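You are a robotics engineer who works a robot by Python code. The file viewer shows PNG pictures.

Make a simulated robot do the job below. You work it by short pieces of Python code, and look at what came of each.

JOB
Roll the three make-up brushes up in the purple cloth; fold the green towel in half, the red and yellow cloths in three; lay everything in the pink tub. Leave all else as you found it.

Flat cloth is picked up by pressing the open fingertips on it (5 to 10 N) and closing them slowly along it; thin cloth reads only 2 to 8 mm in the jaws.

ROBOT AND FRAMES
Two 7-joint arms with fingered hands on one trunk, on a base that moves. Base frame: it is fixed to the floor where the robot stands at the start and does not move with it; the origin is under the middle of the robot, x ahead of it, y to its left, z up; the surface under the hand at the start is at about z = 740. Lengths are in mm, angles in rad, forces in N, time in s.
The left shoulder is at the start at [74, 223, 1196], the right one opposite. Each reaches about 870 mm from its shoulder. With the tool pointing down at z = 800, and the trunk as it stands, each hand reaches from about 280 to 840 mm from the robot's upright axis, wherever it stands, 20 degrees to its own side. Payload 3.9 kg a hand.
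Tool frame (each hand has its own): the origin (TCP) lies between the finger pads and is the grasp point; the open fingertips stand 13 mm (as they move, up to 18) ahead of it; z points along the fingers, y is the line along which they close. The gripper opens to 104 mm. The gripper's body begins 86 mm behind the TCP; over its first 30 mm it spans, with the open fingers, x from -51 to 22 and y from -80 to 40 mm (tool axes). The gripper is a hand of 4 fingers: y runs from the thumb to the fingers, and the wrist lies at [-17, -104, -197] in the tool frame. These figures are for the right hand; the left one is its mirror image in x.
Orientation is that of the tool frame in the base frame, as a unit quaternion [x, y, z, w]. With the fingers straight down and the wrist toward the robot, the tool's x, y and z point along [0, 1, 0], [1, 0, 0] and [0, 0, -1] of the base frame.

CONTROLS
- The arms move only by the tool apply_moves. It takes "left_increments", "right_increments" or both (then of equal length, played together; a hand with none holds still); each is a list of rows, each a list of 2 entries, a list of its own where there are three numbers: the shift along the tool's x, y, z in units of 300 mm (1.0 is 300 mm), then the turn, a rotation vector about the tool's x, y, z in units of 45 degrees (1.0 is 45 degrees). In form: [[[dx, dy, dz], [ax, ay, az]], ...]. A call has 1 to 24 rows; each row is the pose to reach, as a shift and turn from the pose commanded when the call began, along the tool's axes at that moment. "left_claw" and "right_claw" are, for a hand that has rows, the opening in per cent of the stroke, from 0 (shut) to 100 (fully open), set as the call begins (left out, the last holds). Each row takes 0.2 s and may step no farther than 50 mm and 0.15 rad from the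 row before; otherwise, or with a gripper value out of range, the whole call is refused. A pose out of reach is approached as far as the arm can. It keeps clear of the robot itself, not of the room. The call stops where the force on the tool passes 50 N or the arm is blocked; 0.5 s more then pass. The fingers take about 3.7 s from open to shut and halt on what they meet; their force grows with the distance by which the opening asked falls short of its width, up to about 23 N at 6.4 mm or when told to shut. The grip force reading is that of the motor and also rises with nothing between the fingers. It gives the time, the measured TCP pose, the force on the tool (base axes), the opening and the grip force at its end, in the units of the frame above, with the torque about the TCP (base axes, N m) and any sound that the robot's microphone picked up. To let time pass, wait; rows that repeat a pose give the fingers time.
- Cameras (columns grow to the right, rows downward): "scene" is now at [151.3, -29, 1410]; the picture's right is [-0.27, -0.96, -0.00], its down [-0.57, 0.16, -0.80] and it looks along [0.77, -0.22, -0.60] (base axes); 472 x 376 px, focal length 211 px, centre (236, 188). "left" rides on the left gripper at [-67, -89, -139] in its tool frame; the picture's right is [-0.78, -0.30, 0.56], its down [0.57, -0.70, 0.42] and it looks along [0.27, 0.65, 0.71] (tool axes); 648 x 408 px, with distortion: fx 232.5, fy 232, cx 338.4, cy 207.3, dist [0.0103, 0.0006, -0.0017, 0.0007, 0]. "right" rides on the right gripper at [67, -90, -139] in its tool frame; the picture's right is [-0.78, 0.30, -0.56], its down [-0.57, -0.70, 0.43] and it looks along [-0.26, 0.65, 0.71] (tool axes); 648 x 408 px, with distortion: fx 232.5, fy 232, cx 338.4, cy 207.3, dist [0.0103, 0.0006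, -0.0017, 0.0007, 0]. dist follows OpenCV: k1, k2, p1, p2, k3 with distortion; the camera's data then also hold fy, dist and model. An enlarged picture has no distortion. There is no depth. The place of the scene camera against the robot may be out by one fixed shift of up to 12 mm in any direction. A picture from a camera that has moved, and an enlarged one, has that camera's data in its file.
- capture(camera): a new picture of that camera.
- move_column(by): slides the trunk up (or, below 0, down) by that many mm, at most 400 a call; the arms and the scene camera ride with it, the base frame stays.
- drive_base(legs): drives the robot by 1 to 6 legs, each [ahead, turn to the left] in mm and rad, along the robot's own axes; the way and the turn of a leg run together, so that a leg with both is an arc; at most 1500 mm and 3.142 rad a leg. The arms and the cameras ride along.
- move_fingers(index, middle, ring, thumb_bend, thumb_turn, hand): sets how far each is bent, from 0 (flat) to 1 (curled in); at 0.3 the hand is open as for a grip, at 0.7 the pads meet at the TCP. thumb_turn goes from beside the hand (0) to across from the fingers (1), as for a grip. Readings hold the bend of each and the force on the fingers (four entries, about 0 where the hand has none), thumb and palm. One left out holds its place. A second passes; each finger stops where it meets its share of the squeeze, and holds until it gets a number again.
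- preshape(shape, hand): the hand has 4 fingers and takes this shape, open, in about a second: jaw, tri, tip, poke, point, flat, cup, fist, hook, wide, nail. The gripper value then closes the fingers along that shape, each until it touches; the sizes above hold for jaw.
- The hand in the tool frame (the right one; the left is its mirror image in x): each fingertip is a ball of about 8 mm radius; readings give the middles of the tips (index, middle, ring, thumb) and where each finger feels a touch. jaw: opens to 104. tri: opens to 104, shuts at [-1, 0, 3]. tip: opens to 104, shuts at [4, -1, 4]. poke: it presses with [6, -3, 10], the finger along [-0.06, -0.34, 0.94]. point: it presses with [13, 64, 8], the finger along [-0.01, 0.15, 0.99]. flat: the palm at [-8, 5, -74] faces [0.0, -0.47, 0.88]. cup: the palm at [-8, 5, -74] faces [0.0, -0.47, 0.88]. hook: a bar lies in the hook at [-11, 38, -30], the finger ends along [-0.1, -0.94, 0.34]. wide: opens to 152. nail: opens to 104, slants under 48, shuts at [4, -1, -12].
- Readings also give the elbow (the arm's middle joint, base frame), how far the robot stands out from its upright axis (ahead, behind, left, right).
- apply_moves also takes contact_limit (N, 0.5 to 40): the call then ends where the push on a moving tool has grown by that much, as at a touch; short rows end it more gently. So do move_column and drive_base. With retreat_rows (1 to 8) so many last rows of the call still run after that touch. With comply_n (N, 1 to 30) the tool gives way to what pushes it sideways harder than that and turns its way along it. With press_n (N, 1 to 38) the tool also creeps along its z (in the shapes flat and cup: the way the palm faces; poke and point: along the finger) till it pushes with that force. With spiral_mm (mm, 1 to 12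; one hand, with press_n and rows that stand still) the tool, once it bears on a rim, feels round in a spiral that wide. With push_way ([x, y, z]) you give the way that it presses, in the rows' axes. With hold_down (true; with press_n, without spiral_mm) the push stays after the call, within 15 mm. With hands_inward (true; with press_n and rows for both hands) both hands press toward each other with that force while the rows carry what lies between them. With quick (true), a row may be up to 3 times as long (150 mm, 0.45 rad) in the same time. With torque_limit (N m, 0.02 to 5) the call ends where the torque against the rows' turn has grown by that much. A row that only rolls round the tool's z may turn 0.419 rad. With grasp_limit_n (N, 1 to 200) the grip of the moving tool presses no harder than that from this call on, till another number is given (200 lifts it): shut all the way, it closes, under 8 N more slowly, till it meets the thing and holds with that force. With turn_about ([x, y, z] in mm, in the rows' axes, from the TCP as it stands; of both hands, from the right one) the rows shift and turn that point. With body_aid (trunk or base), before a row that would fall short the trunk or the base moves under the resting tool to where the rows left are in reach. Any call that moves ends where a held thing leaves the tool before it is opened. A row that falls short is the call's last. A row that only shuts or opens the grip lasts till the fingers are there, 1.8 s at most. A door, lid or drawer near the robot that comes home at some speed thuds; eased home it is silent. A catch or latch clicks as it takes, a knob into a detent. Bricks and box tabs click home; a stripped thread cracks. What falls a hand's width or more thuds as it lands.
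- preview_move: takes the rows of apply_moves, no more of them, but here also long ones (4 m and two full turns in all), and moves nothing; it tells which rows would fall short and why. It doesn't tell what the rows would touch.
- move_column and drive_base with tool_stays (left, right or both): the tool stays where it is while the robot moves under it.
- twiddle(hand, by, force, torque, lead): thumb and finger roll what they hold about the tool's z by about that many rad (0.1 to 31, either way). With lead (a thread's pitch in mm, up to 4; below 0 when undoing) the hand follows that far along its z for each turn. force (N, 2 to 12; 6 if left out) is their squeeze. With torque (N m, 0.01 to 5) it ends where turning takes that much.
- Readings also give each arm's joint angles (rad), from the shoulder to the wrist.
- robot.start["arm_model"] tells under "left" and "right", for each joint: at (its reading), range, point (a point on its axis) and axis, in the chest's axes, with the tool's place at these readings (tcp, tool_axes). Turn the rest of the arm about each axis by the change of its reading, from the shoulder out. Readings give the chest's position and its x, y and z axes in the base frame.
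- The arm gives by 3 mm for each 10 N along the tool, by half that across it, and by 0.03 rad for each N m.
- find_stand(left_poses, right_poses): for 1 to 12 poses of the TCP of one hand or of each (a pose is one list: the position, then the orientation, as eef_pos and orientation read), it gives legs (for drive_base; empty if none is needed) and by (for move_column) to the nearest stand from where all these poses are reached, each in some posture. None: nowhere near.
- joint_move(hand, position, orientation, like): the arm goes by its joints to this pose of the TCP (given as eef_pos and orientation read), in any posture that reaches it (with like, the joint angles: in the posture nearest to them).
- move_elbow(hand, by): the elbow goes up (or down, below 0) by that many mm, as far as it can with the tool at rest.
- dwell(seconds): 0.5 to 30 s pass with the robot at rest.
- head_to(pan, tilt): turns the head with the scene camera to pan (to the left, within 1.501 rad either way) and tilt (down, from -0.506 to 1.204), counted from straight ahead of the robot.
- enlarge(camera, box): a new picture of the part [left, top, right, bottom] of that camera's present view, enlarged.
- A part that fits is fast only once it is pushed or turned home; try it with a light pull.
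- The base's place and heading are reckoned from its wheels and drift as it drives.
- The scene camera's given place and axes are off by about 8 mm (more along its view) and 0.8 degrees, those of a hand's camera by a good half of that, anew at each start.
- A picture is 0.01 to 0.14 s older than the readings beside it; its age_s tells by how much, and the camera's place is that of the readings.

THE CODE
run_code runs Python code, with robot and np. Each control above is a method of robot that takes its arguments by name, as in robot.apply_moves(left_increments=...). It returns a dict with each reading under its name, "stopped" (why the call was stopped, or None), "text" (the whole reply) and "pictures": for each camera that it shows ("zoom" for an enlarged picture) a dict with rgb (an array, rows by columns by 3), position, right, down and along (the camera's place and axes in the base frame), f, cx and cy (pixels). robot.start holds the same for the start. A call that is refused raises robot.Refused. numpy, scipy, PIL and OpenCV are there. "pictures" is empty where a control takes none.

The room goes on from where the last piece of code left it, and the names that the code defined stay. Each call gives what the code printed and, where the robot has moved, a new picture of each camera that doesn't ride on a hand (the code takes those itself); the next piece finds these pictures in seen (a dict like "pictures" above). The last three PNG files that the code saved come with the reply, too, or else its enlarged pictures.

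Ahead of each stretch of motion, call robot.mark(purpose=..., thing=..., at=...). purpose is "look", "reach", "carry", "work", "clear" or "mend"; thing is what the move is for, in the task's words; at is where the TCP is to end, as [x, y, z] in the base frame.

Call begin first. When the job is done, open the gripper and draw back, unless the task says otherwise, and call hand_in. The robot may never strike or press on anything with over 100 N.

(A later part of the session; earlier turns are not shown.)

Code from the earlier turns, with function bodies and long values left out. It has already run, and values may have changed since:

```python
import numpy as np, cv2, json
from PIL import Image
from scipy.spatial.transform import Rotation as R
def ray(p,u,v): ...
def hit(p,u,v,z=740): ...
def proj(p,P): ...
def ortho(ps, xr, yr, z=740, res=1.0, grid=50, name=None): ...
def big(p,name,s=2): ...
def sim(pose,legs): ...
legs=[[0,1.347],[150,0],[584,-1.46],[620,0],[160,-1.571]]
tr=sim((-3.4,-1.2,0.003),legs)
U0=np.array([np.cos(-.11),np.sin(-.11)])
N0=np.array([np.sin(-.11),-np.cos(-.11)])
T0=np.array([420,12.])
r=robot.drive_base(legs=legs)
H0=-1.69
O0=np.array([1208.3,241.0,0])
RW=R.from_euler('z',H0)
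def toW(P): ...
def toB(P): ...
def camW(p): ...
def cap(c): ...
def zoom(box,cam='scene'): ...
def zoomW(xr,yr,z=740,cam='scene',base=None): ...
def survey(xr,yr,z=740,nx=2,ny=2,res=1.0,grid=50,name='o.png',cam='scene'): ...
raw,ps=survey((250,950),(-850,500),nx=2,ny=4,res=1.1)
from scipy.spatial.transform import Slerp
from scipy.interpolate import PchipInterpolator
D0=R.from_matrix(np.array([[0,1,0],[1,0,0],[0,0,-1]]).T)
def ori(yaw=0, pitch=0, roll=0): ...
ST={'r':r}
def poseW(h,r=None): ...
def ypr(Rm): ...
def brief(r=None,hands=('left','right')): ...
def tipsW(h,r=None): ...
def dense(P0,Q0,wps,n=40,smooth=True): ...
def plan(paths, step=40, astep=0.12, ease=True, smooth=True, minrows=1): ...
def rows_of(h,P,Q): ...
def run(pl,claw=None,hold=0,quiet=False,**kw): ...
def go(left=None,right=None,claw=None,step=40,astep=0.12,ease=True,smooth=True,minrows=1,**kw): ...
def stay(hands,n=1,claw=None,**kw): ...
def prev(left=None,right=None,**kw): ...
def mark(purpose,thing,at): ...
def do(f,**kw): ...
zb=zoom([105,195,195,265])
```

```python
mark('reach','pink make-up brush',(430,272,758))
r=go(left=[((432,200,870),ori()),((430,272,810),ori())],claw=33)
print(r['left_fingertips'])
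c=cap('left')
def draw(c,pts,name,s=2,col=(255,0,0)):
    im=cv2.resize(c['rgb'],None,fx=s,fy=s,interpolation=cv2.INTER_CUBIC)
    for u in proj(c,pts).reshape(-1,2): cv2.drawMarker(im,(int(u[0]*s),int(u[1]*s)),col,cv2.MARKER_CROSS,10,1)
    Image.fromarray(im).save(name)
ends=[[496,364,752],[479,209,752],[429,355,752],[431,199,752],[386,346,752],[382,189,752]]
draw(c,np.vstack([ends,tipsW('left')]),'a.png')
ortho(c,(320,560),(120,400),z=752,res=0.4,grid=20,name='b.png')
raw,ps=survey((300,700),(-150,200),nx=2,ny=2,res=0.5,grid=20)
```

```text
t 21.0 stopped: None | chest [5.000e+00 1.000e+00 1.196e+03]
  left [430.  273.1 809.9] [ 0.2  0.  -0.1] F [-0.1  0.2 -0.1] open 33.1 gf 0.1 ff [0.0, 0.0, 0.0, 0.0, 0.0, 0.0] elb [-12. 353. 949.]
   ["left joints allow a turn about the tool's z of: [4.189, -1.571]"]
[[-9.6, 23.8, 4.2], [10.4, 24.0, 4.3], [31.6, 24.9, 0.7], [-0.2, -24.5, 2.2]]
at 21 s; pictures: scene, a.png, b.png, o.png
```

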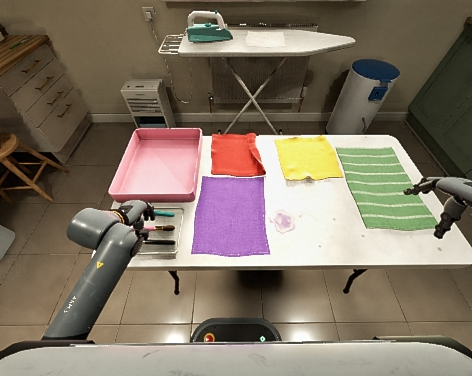

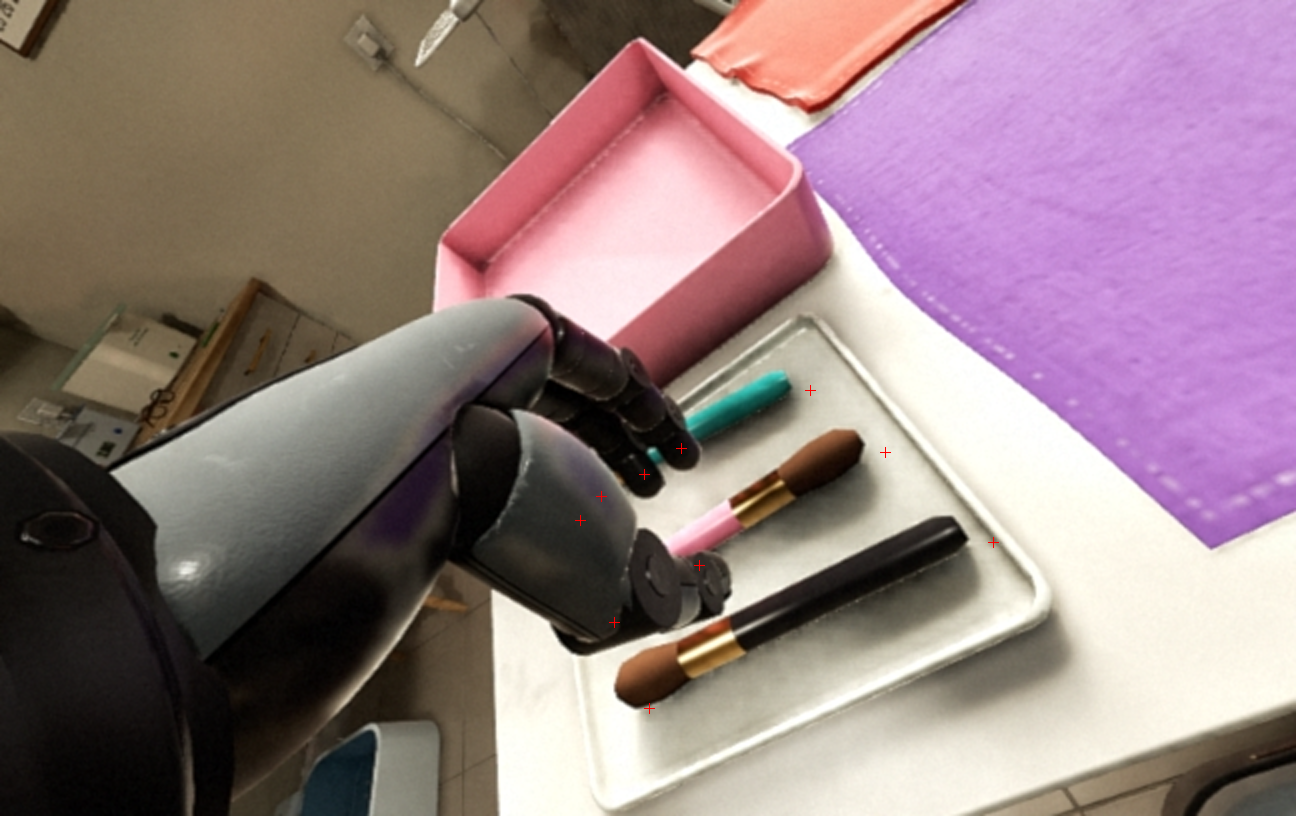

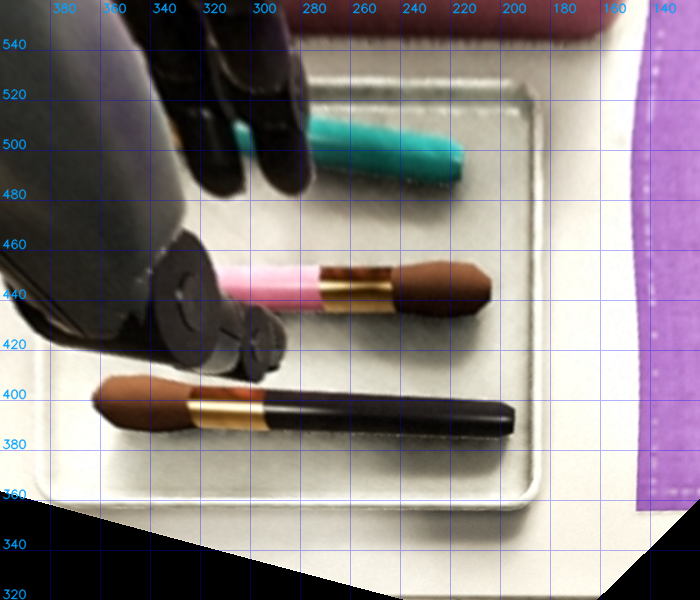

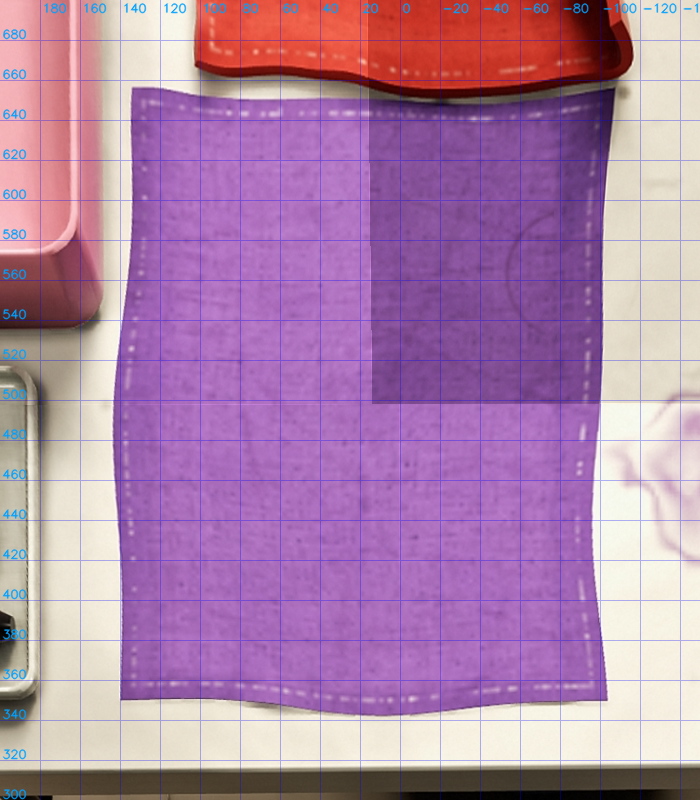

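```python
c1=c
r=go(left=[((439,278,786),ori())])
c2=cap('left')
draw(c2,tipsW('left'),'a.png')
ortho(c2,(320,560),(120,400),z=752,res=0.4,grid=20,name='b.png')
a1=ortho(c1,(320,560),(120,400),z=752,res=0.4,grid=0); a2=ortho(c2,(320,560),(120,400),z=752,res=0.4,grid=0)
def tri(obs):
    A=np.zeros((3,3));b=np.zeros(3)
    for p,(u,v) in obs:
        d=ray(p,u,v);d=d/np.linalg.norm(d);M=np.eye(3)-np.outer(d,d);A+=M;b+=M@p['position']
    X=np.linalg.solve(A,b); return X,[np.round(proj(p,X)-np.array(uv),1) for p,uv in obs]
def ncc_z(ca,cb,xr,yr,zs):
    out=[]
    for zz in zs:
        A=ortho(ca,xr,yr,z=zz,res=0.5,grid=0).astype(float);B=ortho(cb,xr,yr,z=zz,res=0.5,grid=0).astype(float)
        A-=A.mean((0,1));B-=B.mean((0,1)); out.append((A*B).sum()/np.sqrt((A*A).sum()*(B*B).sum()))
    return zs[int(np.argmax(out))],round(max(out),3)
zs=np.arange(730,785,1.)
print('black head',ncc_z(c1,c2,(380,402),(270,365),zs),'pink head',ncc_z(c1,c2,(425,460),(195,265),zs),'cloth edge',ncc_z(c1,c2,(380,520),(120,160),zs))
```

```text
t 21.7 stopped: None | chest [5.000e+00 1.000e+00 1.196e+03]
  left [438.5 277.3 785.8] [ 0.2 -0.   0. ] F [-0.3 -0.   0. ] open 33.1 gf 0.1 ff [0.1, 0.0, 0.0, 0.1, 0.0, 0.0] elb [ -8. 350. 946.]
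   ["left joints allow a turn about the tool's z of: [4.189, -1.396]"]
black head (np.float64(756.0), np.float64(0.983)) pink head (np.float64(761.0), np.float64(0.988)) cloth edge (np.float64(746.0), np.float64(0.998))
at 22 s; pictures: scene, a.png, b.png
```

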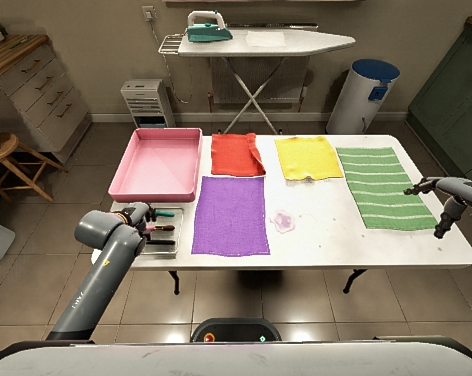

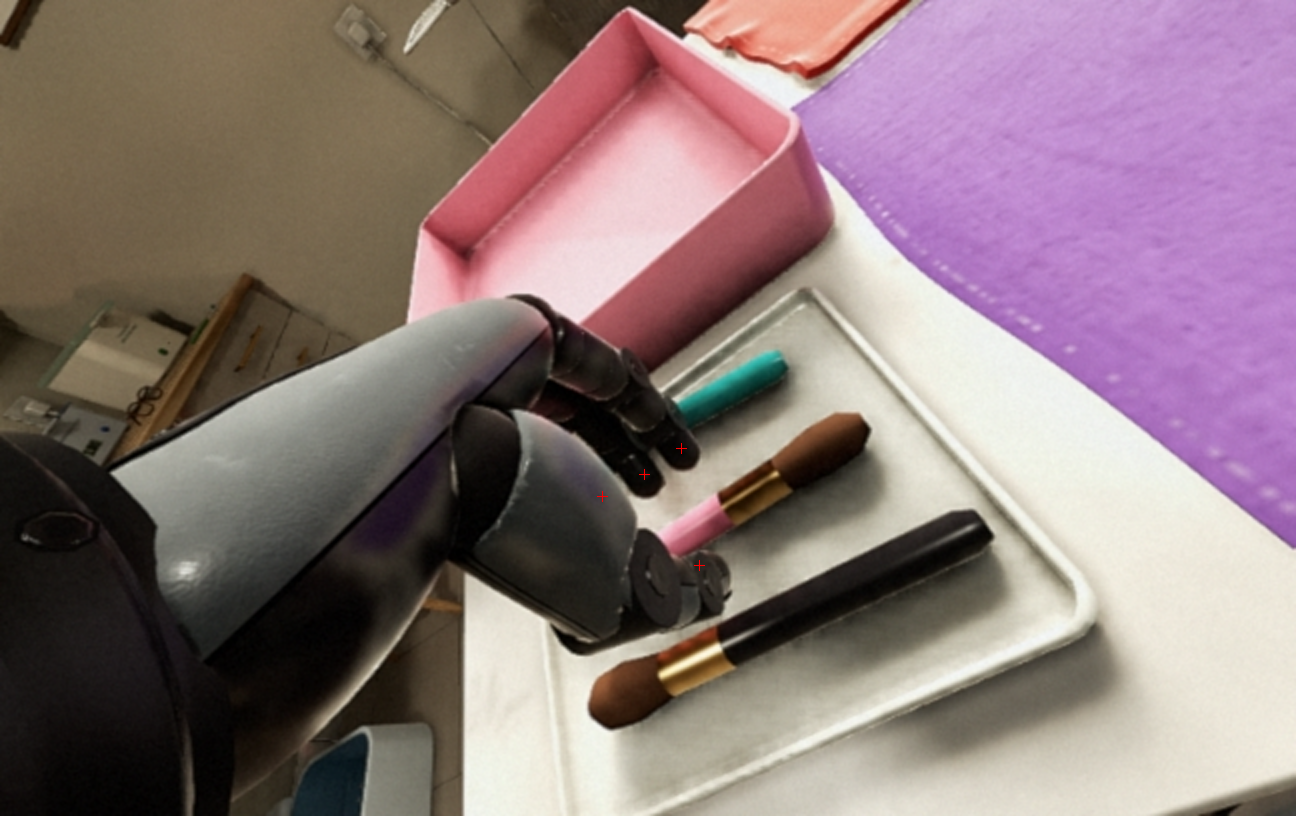

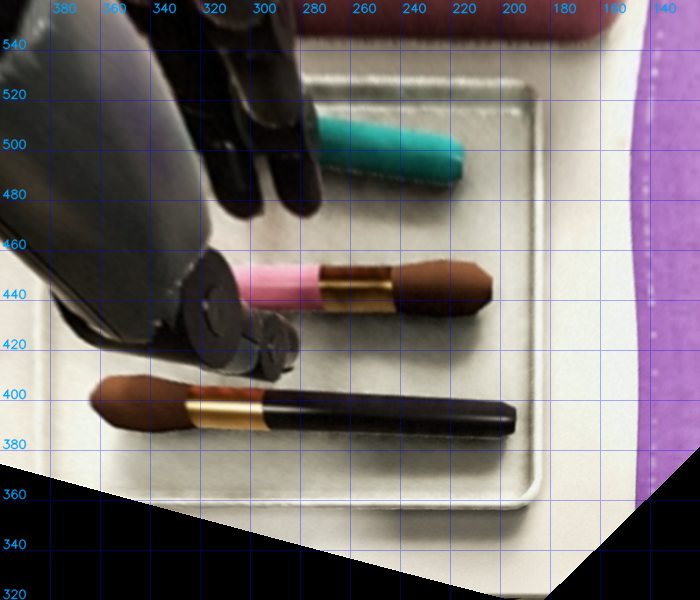

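```python
r=go(left=[((441.5,278,772),ori()),((441.5,278,754),ori())],step=6,ease=False,contact_limit=2.5)
print(tipsW('left').round(1))
c=cap('left');draw(c,tipsW('left'),'a.png')
```

```text
t 23.7 stopped: stopped in row 6 (left hand): the force on the tool changed by as much as was asked; the commanded pose now lies on the row's line, as far along as the tool got | chest [5.000e+00 1.000e+00 1.196e+03]
  left [442.5 277.5 757.3] [-0.4 -0.   0. ] F [0.2 0.2 0.6] open 34.5 gf 0.1 ff [0.1, 0.0, 0.1, 0.0, 0.4, 0.1] elb [ -6. 347. 944.]
   ["left joints allow a turn about the tool's z of: [4.189, -1.222]", "stopped in row 6 (left hand): the force on the tool changed by as much as was asked; the commanded pose now lies on the row's line, as far along as the tool got"]
[[466.3 267.7 753.1]
 [466.8 287.9 754. ]
 [467.7 308.9 756.6]
 [418.  277.5 755.1]]
at 24 s; pictures: scene, a.png
```

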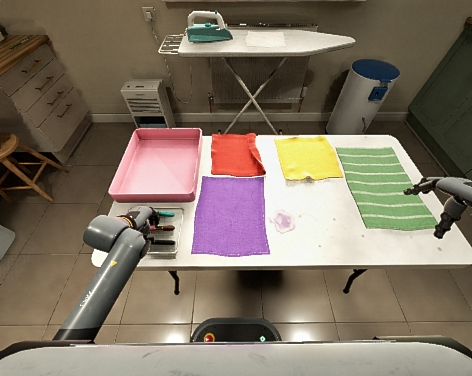

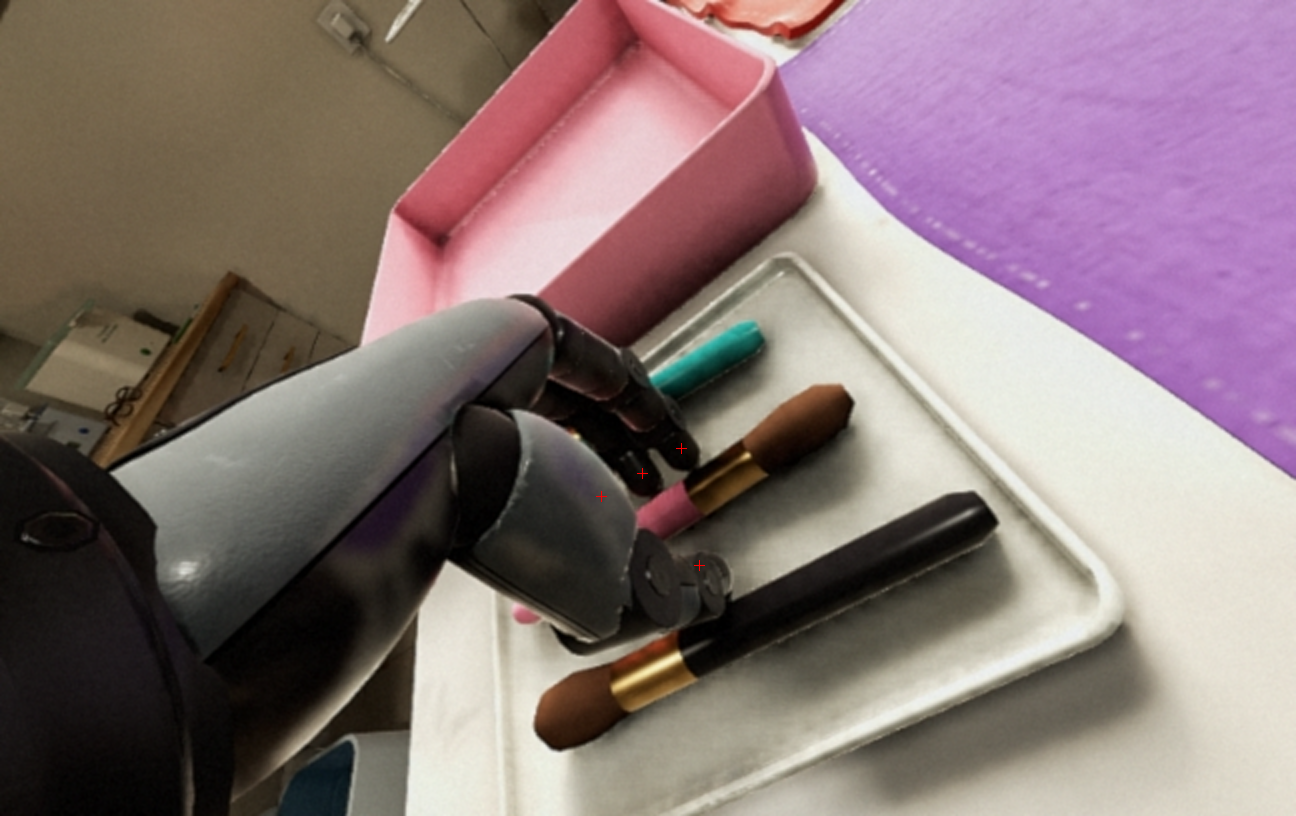

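```python
r=go(left=[((442,277.5,758.5),ori())],claw=0,hold=6,grasp_limit_n=8)
print(r['left_fingertips'])
c=cap('left');draw(c,tipsW('left'),'a.png')
```

```text
t 25.6 stopped: None | chest [4.000e+00 1.000e+00 1.196e+03]
  left [441.4 277.3 758.8] [ 0.2 -0.   0. ] F [-0.1  0.2  1.2] open 13.8 gf 7.8 ff [4.6, 2.0, 0.0, 0.1, 6.6, 0.1] elb [ -7. 346. 943.]
   ["left joints allow a turn about the tool's z of: [4.189, -1.222]"]
[[-8.2, 13.4, 3.1], [11.8, 13.1, 3.6], [31.4, 13.0, 0.2], [-0.2, -17.5, 3.0]]
at 26 s; pictures: scene, a.png
```

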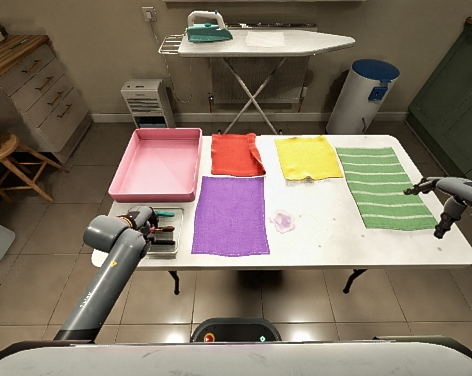

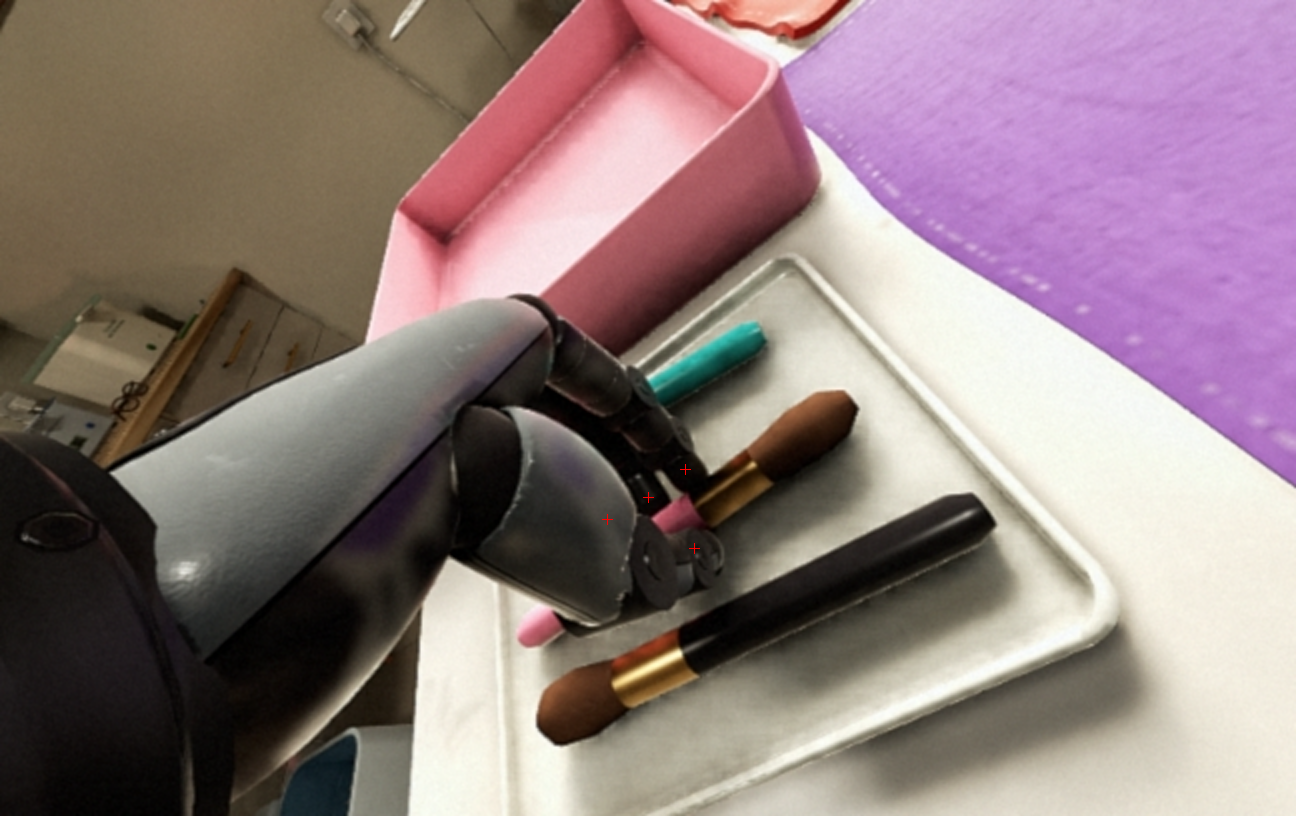

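```python
mark('carry','pink make-up brush',(462,19,757))
r=go(left=[((442,272,792),ori()),((448,200,812),ori()),((461,50,800),ori()),((462,19,766),ori())],step=30)
r=go(left=[((462,19,752),ori())],step=5,ease=False,contact_limit=2.0)
c=cap('left');draw(c,tipsW('left'),'a.png')
```

```text
t 28.5 stopped: None | chest [   5.    2. 1196.]
  left [462.1  19.7 764.4] [0.1 0.1 0.1] F [-0.1  0.1 -0.1] open 14.1 gf 7.7 ff [4.0, 2.9, 0.1, 0.0, 6.7, 0.0] elb [107. 268. 910.]
   ["left joints allow a turn about the tool's z of: [4.538, -0.698]"]
t 29.5 stopped: None | chest [5.000e+00 1.000e+00 1.196e+03]
  left [461.5  19.1 752.7] [0.1 0.2 0.1] F [-0.1  0.1  0.7] open 14.2 gf 7.4 ff [4.2, 2.9, 0.0, 0.0, 6.8, 0.0] elb [105. 269. 910.]
   ["left joints allow a turn about the tool's z of: [4.538, -0.698]"]
at 29 s; pictures: scene, a.png
```

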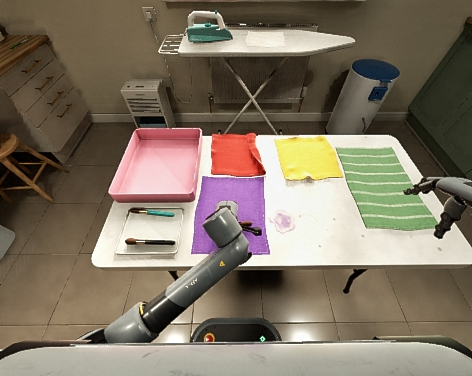

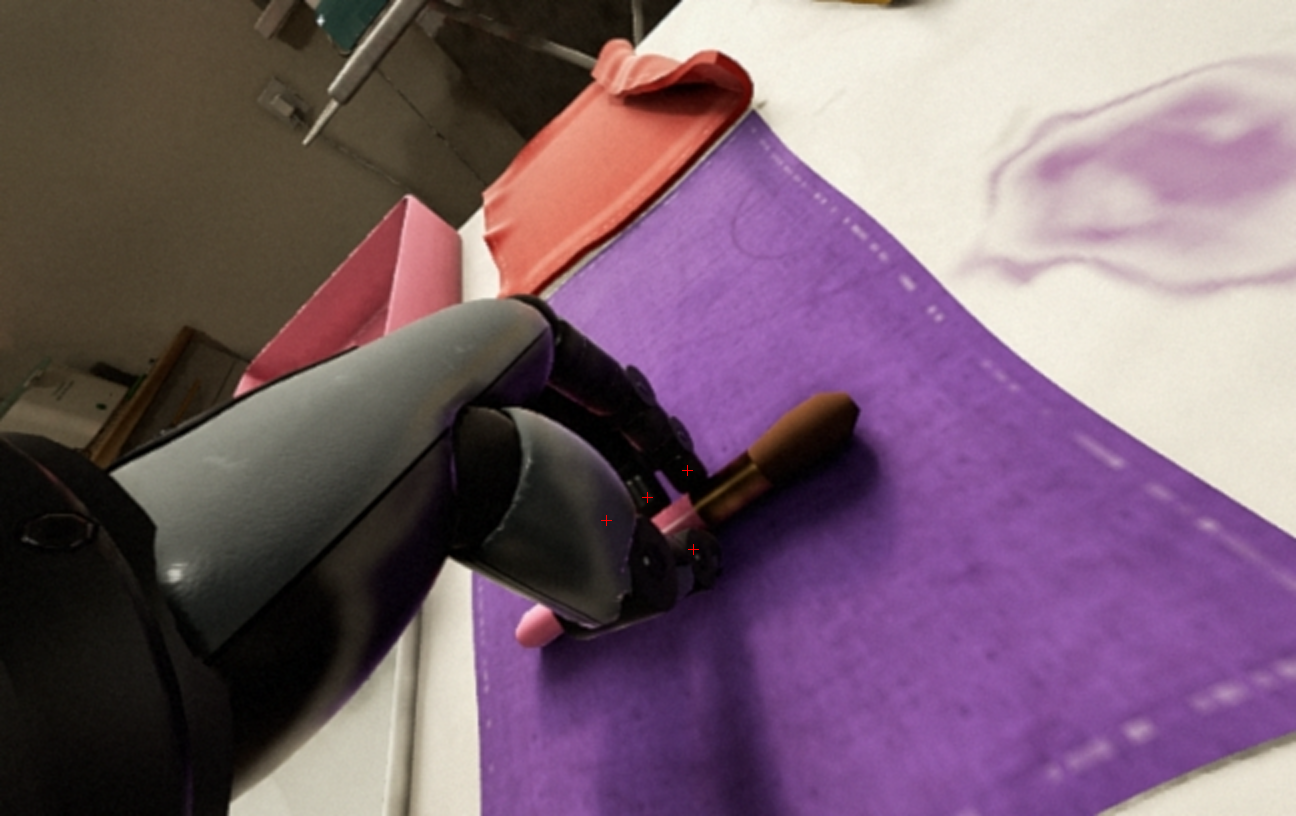

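```python
mark('clear','pink make-up brush',(462,19,790))
r=go(left=[((461.5,19,754),ori())],claw=29,hold=2)
mark('reach','black make-up brush',(396,274,758))
r=go(left=[((461,22,790),ori()),((440,120,815),ori()),((400,250,808),ori(-2)),((396,274,775),ori(-2))],step=35)
c=cap('left');draw(c,tipsW('left'),'a.png')
ortho(c,(320,560),(120,400),z=756,res=0.4,grid=20,name='b.png')
raw,ps=survey((300,700),(-150,400),nx=2,ny=2,res=0.6,grid=20,z=750)
```

```text
t 30.5 stopped: None | chest [5.000e+00 1.000e+00 1.196e+03]
  left [461.6  18.8 753.4] [ 0.1 -0.3 -0.2] F [-0.3  0.1  0.3] open 25.0 gf 0.1 ff [0.1, 0.1, 0.0, 0.1, 0.1, 0.0] elb [105. 268. 910.]
   ["left joints allow a turn about the tool's z of: [4.538, -0.698]"]
t 33.1 stopped: None | chest [5.000e+00 1.000e+00 1.196e+03]
  left [397.1 274.4 776.2] [-2.1  0.3  0.3] F [-0.4 -0.  -0.1] open 26.9 gf 0.1 ff [0.0, 0.1, 0.1, 0.0, 0.0, 0.1] elb [-40. 399. 991.]
   ["left joints allow a turn about the tool's z of: [4.189, -1.745]"]
at 33 s; pictures: scene, a.png, b.png, o.png
```

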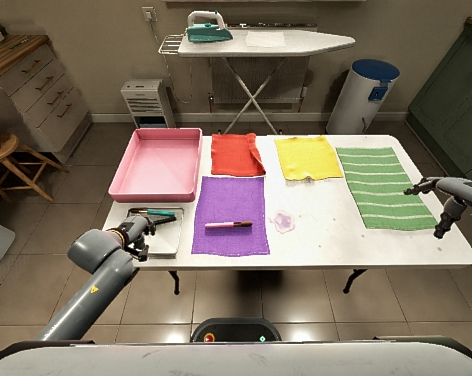

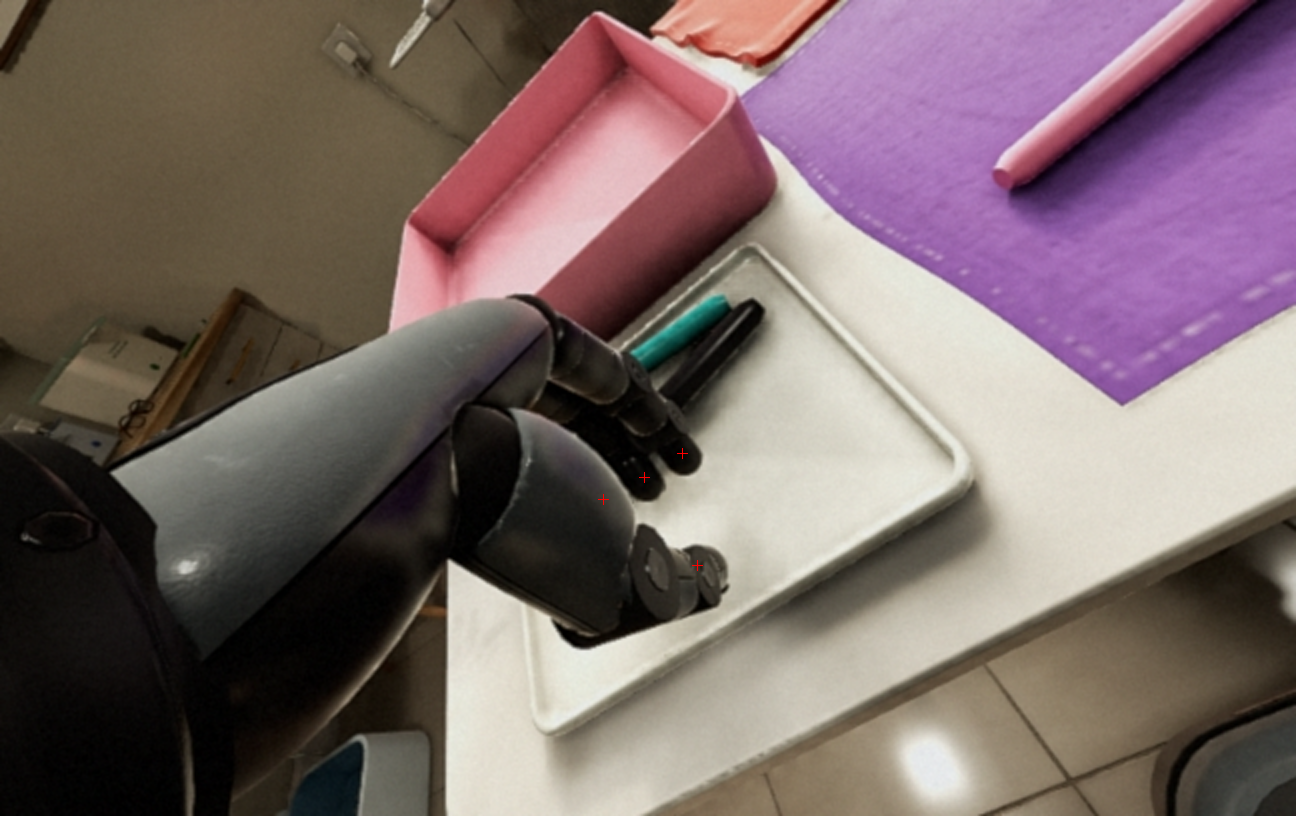

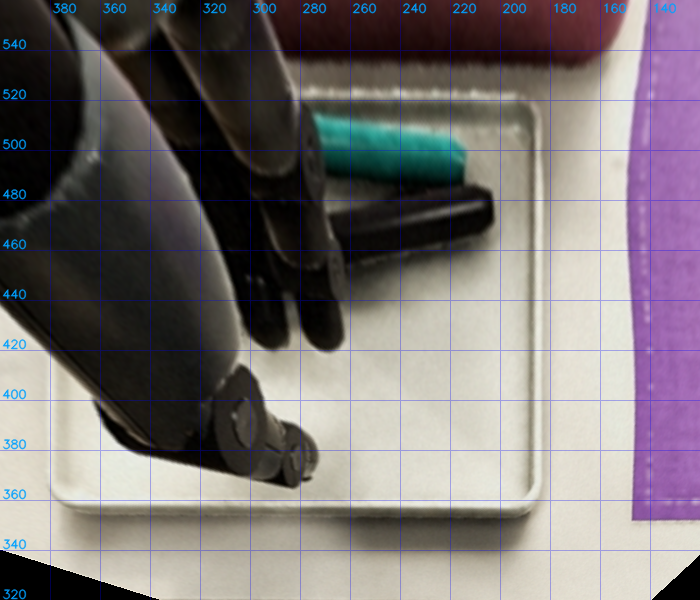

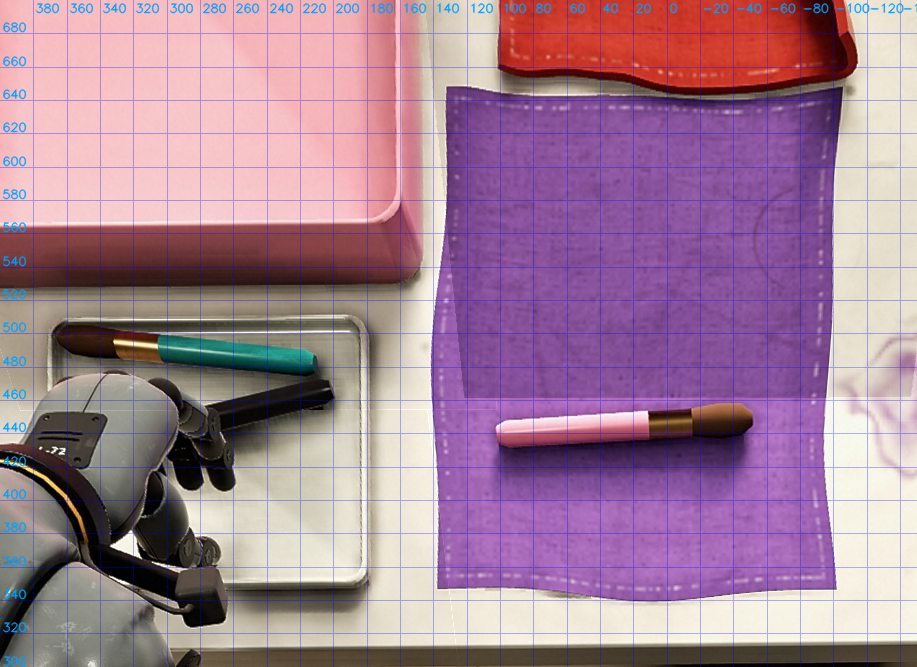

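```python
mark('reach','black make-up brush',(460,277,758))
r=go(left=[((402,274,790),ori(0)),((448,276,794),ori(11)),((460,277,780),ori(12.5))],step=20,claw=31)
c=cap('left');draw(c,tipsW('left'),'a.png')
ortho(c,(320,560),(120,400),z=756,res=0.4,grid=20,name='b.png')
```

```text
t 34.6 stopped: None | chest [5.000e+00 1.000e+00 1.196e+03]
  left [459.4 276.4 779.5] [12.3 -0.5  0. ] F [ 0.1  0.1 -0.2] open 29.6 gf 0.1 ff [0.1, 0.1, 0.1, 0.0, 0.0, 0.1] elb [ 24. 372. 951.]
   ["left joints allow a turn about the tool's z of: [4.189, -1.571]"]
at 35 s; pictures: scene, a.png, b.png
```

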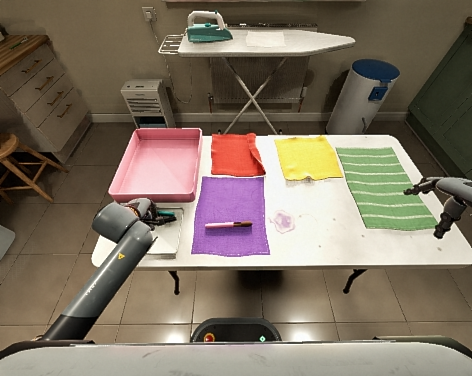

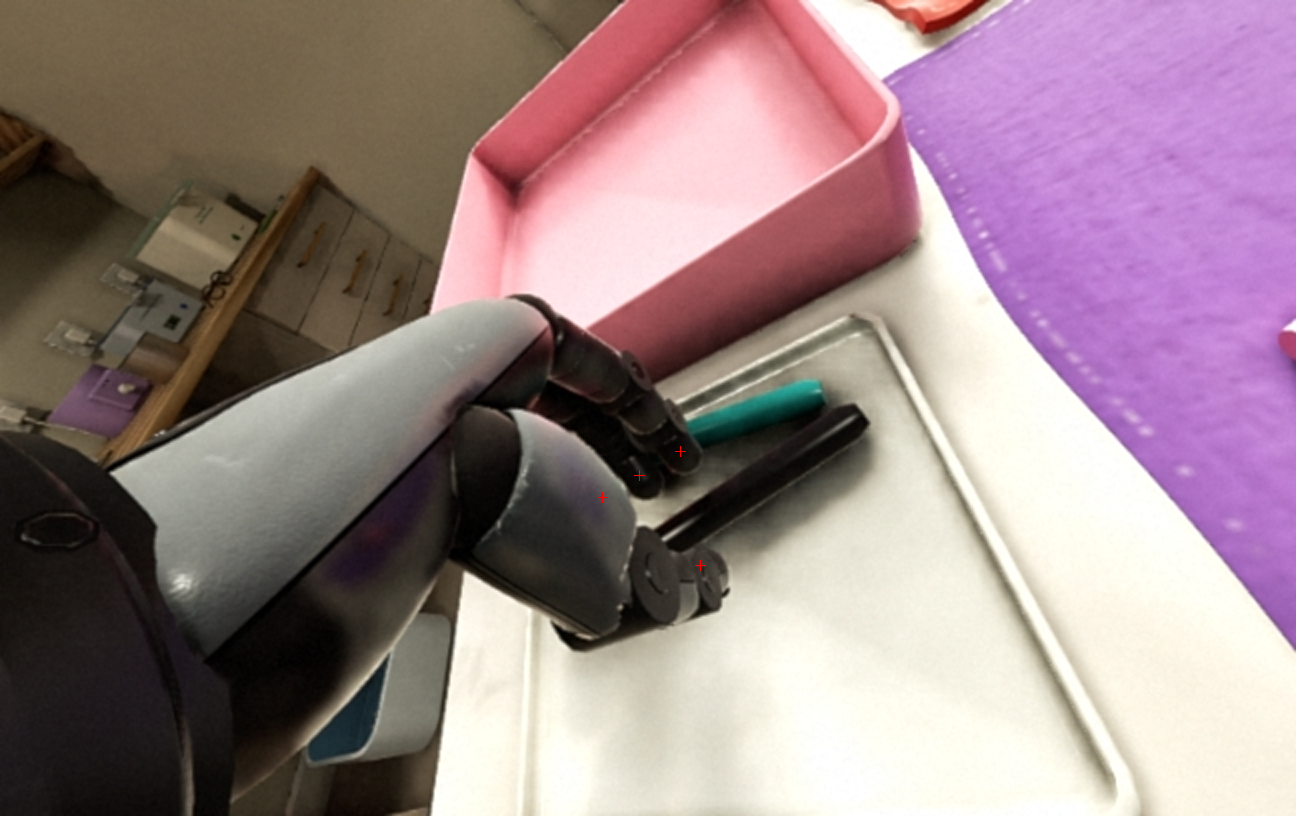

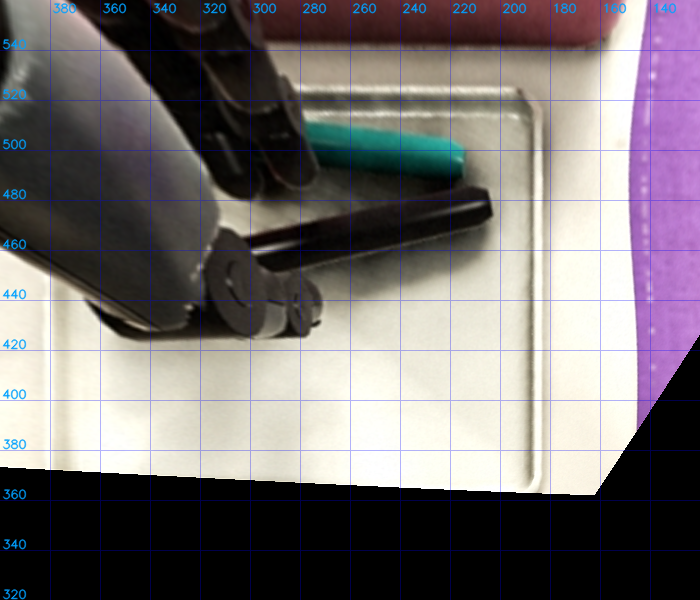

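```python
r=go(left=[((461.5,278,758.5),ori(12))],step=7,ease=False,contact_limit=3)
r=stay(['left'],6,claw=0,grasp_limit_n=8)
print(r['left_fingertips'])
if 10<r['left_opening']<20:
    mark('carry','black make-up brush',(422,19,754))
    r=go(left=[((458,274,792),ori(11)),((445,200,812),ori(7)),((424,50,802),ori(3)),((422,19,770),ori(2))],step=30)
c=cap('left');draw(c,tipsW('left'),'a.png')
ortho(c,(320,560),(-120,160),z=750,res=0.4,grid=20,name='b.png')
```

```text
t 35.8 stopped: None | chest [5.000e+00 1.000e+00 1.196e+03]
  left [462.2 277.8 758.6] [12.3 -0.  -0.2] F [0.1 0.1 0.2] open 29.6 gf 0.1 ff [0.0, 0.1, 0.1, 0.0, 0.0, 0.0] elb [ 22. 368. 949.]
   ["left joints allow a turn about the tool's z of: [4.189, -1.745]"]
t 38.0 stopped: None | chest [5.000e+00 1.000e+00 1.196e+03]
  left [462.1 277.8 759. ] [12.3  0.1 -0.1] F [0.1 0.1 0.7] open 13.4 gf 7.8 ff [4.2, 1.7, 1.8, 0.0, 7.1, 0.1] elb [ 22. 368. 949.]
   ["left joints allow a turn about the tool's z of: [4.189, -1.745]"]
[[-7.9, 13.1, 3.7], [11.5, 13.0, 4.5], [30.5, 9.6, -0.3], [-0.5, -16.4, 2.9]]
t 40.9 stopped: None | chest [5.000e+00 1.000e+00 1.196e+03]
  left [420.5  19.2 769.2] [ 1.8  0.2 -0.1] F [-0.4  0.1 -0.4] open 13.2 gf 8.0 ff [4.3, 1.7, 1.2, 0.0, 6.6, 0.1] elb [ 75. 274. 910.]
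   ["left joints allow a turn about the tool's z of: [4.887, -0.698]"]
at 41 s; pictures: scene, a.png, b.png
```

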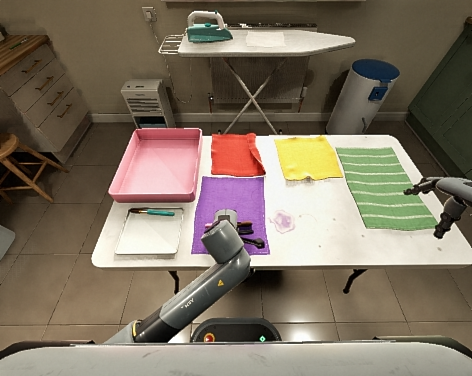

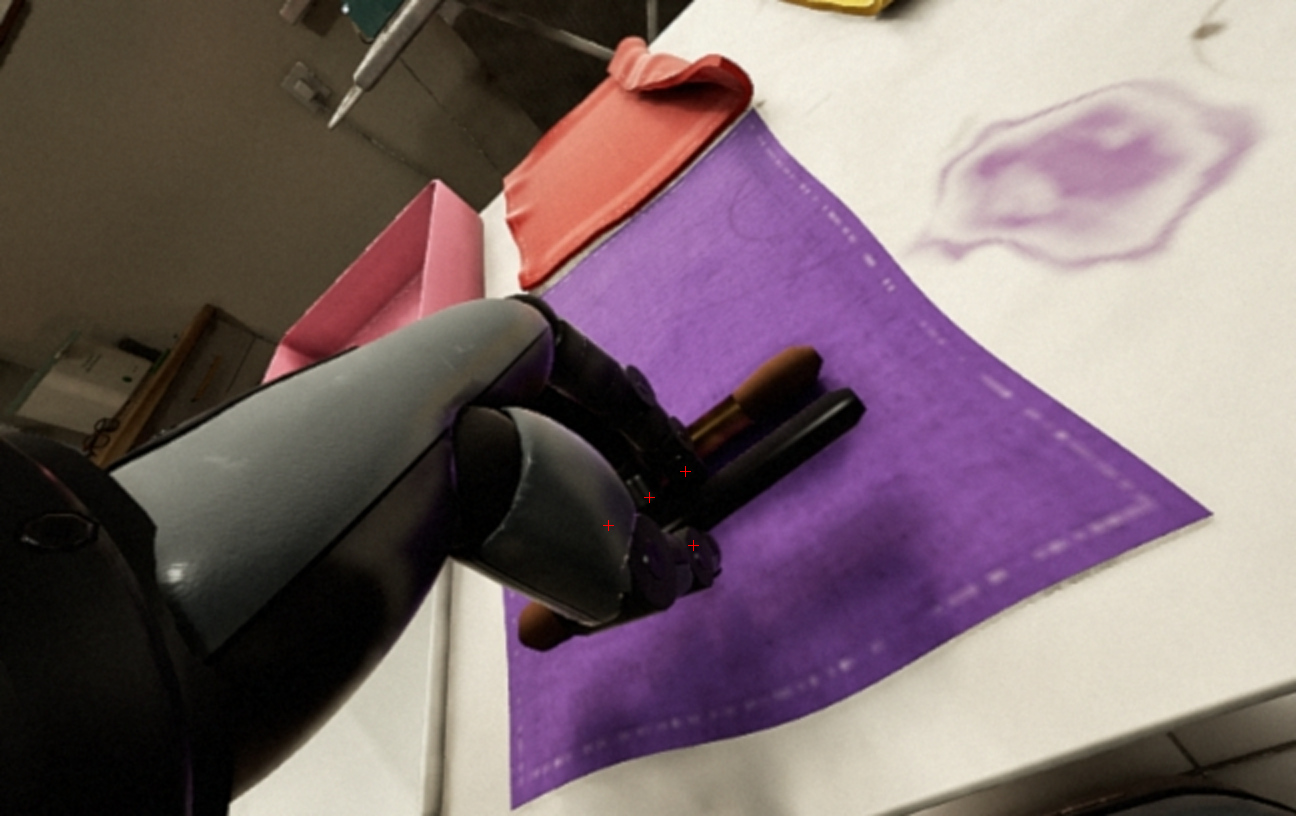

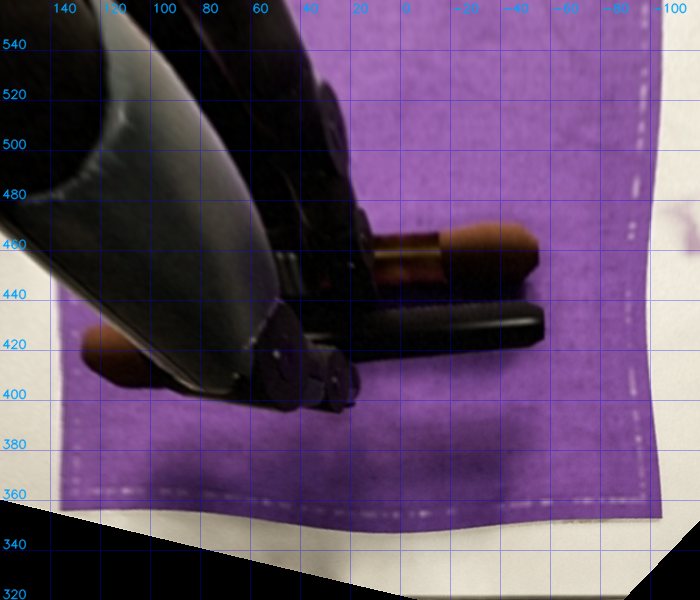

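```python
r=go(left=[((419,15,752.7),ori(0))],step=6,ease=False,contact_limit=2.0)
mark('clear','black make-up brush',(419,15,790))
r=go(left=[((419,15,754),ori(0))],claw=25,hold=2)
r=go(left=[((419,15,790),ori(0))],step=15)
zb=zoomW((340,540),(170,390),z=752); big(zb,'a.png')
ortho(zb,(320,560),(120,400),z=756,res=0.4,grid=20,name='b.png')
c=cap('left');ortho(c,(320,560),(-120,160),z=750,res=0.4,grid=20,name='c.png')
```

```text
t 42.4 stopped: stopped in row 3 (left hand): the force on the tool changed by as much as was asked; the commanded pose now lies on the row's line, as far along as the tool got | chest [5.000e+00 1.000e+00 1.196e+03]
  left [419.7  15.2 754.1] [ 0.1 -0.3 -0. ] F [0.2 0.2 1. ] open 11.6 gf 8.2 ff [4.0, 1.8, 1.9, 0.1, 7.0, 0.1] elb [ 75. 276. 910.]
   ["left joints allow a turn about the tool's z of: [4.712, -0.698]", "stopped in row 3 (left hand): the force on the tool changed by as much as was asked; the commanded pose now lies on the row's line, as far along as the tool got"]
t 43.5 stopped: None | chest [5.000e+00 1.000e+00 1.196e+03]
  left [418.6  15.3 754.2] [0.2 0.1 0. ] F [-0.2 -0.  -0.1] open 22.2 gf 0.0 ff [0.0, 0.0, 0.0, 0.0, 0.0, 0.0] elb [ 74. 276. 910.]
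   ["left joints allow a turn about the tool's z of: [4.887, -0.698]"]
t 44.7 stopped: None | chest [5.000e+00 1.000e+00 1.196e+03]
  left [418.5  15.1 789.5] [0.2 0.1 0. ] F [-0.1  0.1  0.3] open 24.4 gf 0.0 ff [0.0, 0.1, 0.1, 0.1, 0.1, 0.1] elb [ 77. 272. 909.]
   ["left joints allow a turn about the tool's z of: [4.712, -0.698]"]
at 45 s; pictures: scene, a.png, b.png, c.png
```

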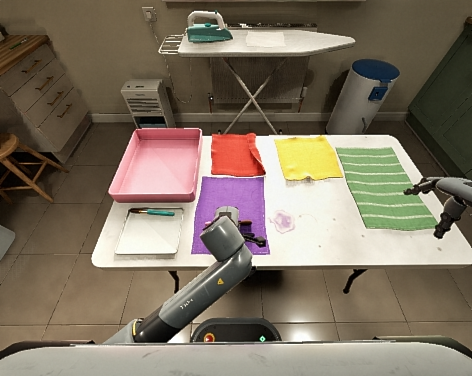

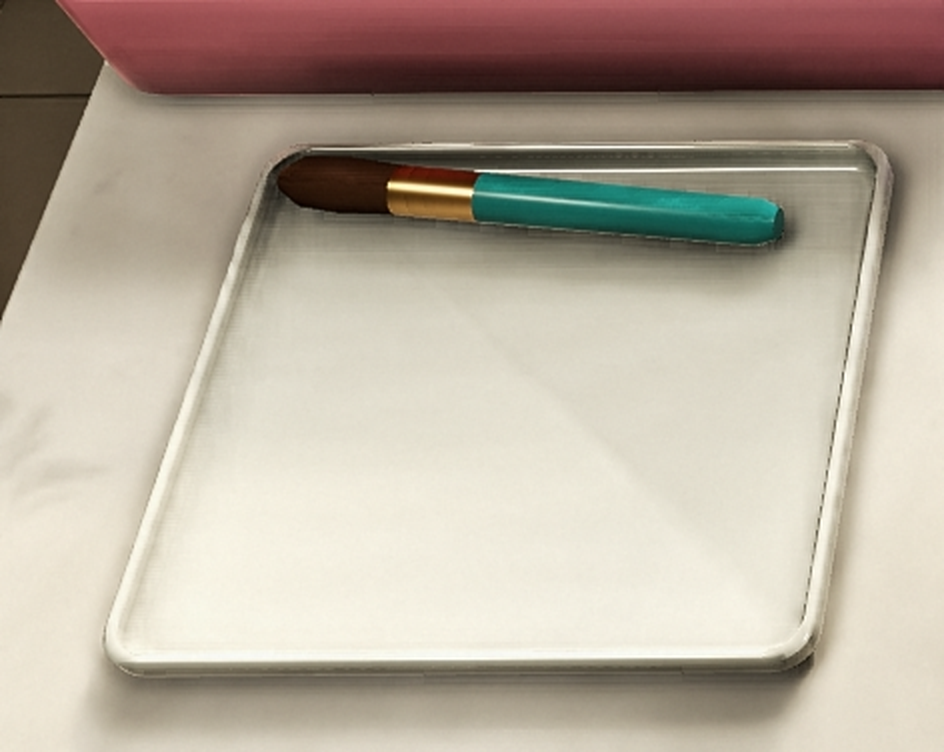

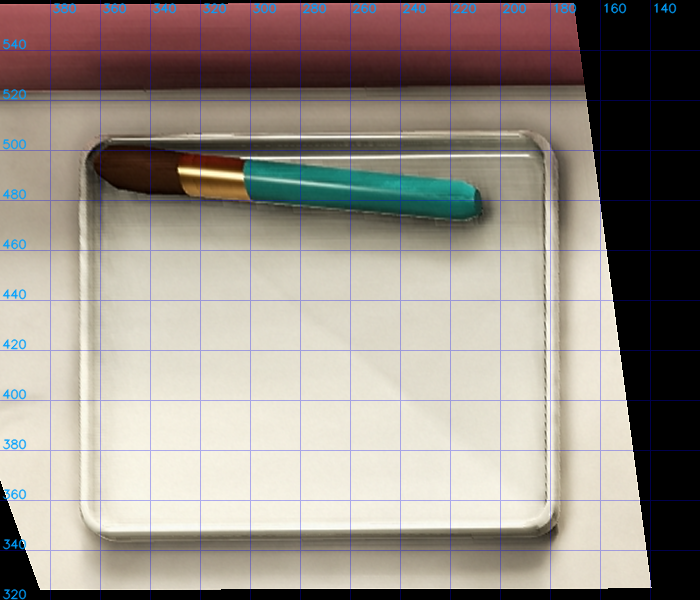

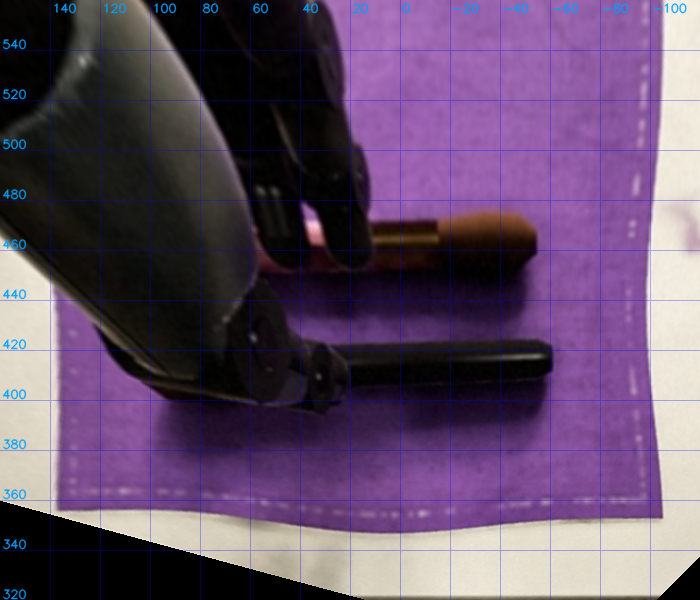

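```python
mark('reach','teal make-up brush',(497,262,762))
r=go(left=[((440,90,815),ori(-2,5)),((488,235,812),ori(-5.5,13)),((496,262,786),ori(-5.5,14))],step=35,claw=29)
c=cap('left');draw(c,tipsW('left'),'a.png');print(tipsW('left').round(1))
ortho(c,(400,580),(170,400),z=756,res=0.3,grid=10,name='b.png')
print('far rim',ncc_z(c2,c,(515,532),(190,260),zs),'teal',ncc_z(c2,c,(485,512),(205,255),zs),'side rim',ncc_z(c2,c,(440,510),(178,192),zs))
raw,ps=survey((300,700),(-150,200),nx=2,ny=2,res=0.6,grid=20,z=750)
```

```text
t 46.9 stopped: None | chest [5.000e+00 1.000e+00 1.196e+03]
  left [498.  262.  787.1] [-5.8 13.7  0.1] F [-0.1  0.2 -0.1] open 27.9 gf 0.1 ff [0.0, 0.0, 0.1, 0.0, 0.0, 0.0] elb [ 25. 411. 978.]
   ["left joints allow a turn about the tool's z of: [0.873, -1.571]"]
[[518.8 250.9 788.1]
 [521.8 270.4 789. ]
 [522.7 289.8 792.4]
 [476.9 264.1 778.9]]
far rim (np.float64(730.0), np.float64(0.916)) teal (np.float64(730.0), np.float64(0.953)) side rim (np.float64(784.0), np.float64(0.832))
at 47 s; pictures: scene, a.png, b.png, o.png
```

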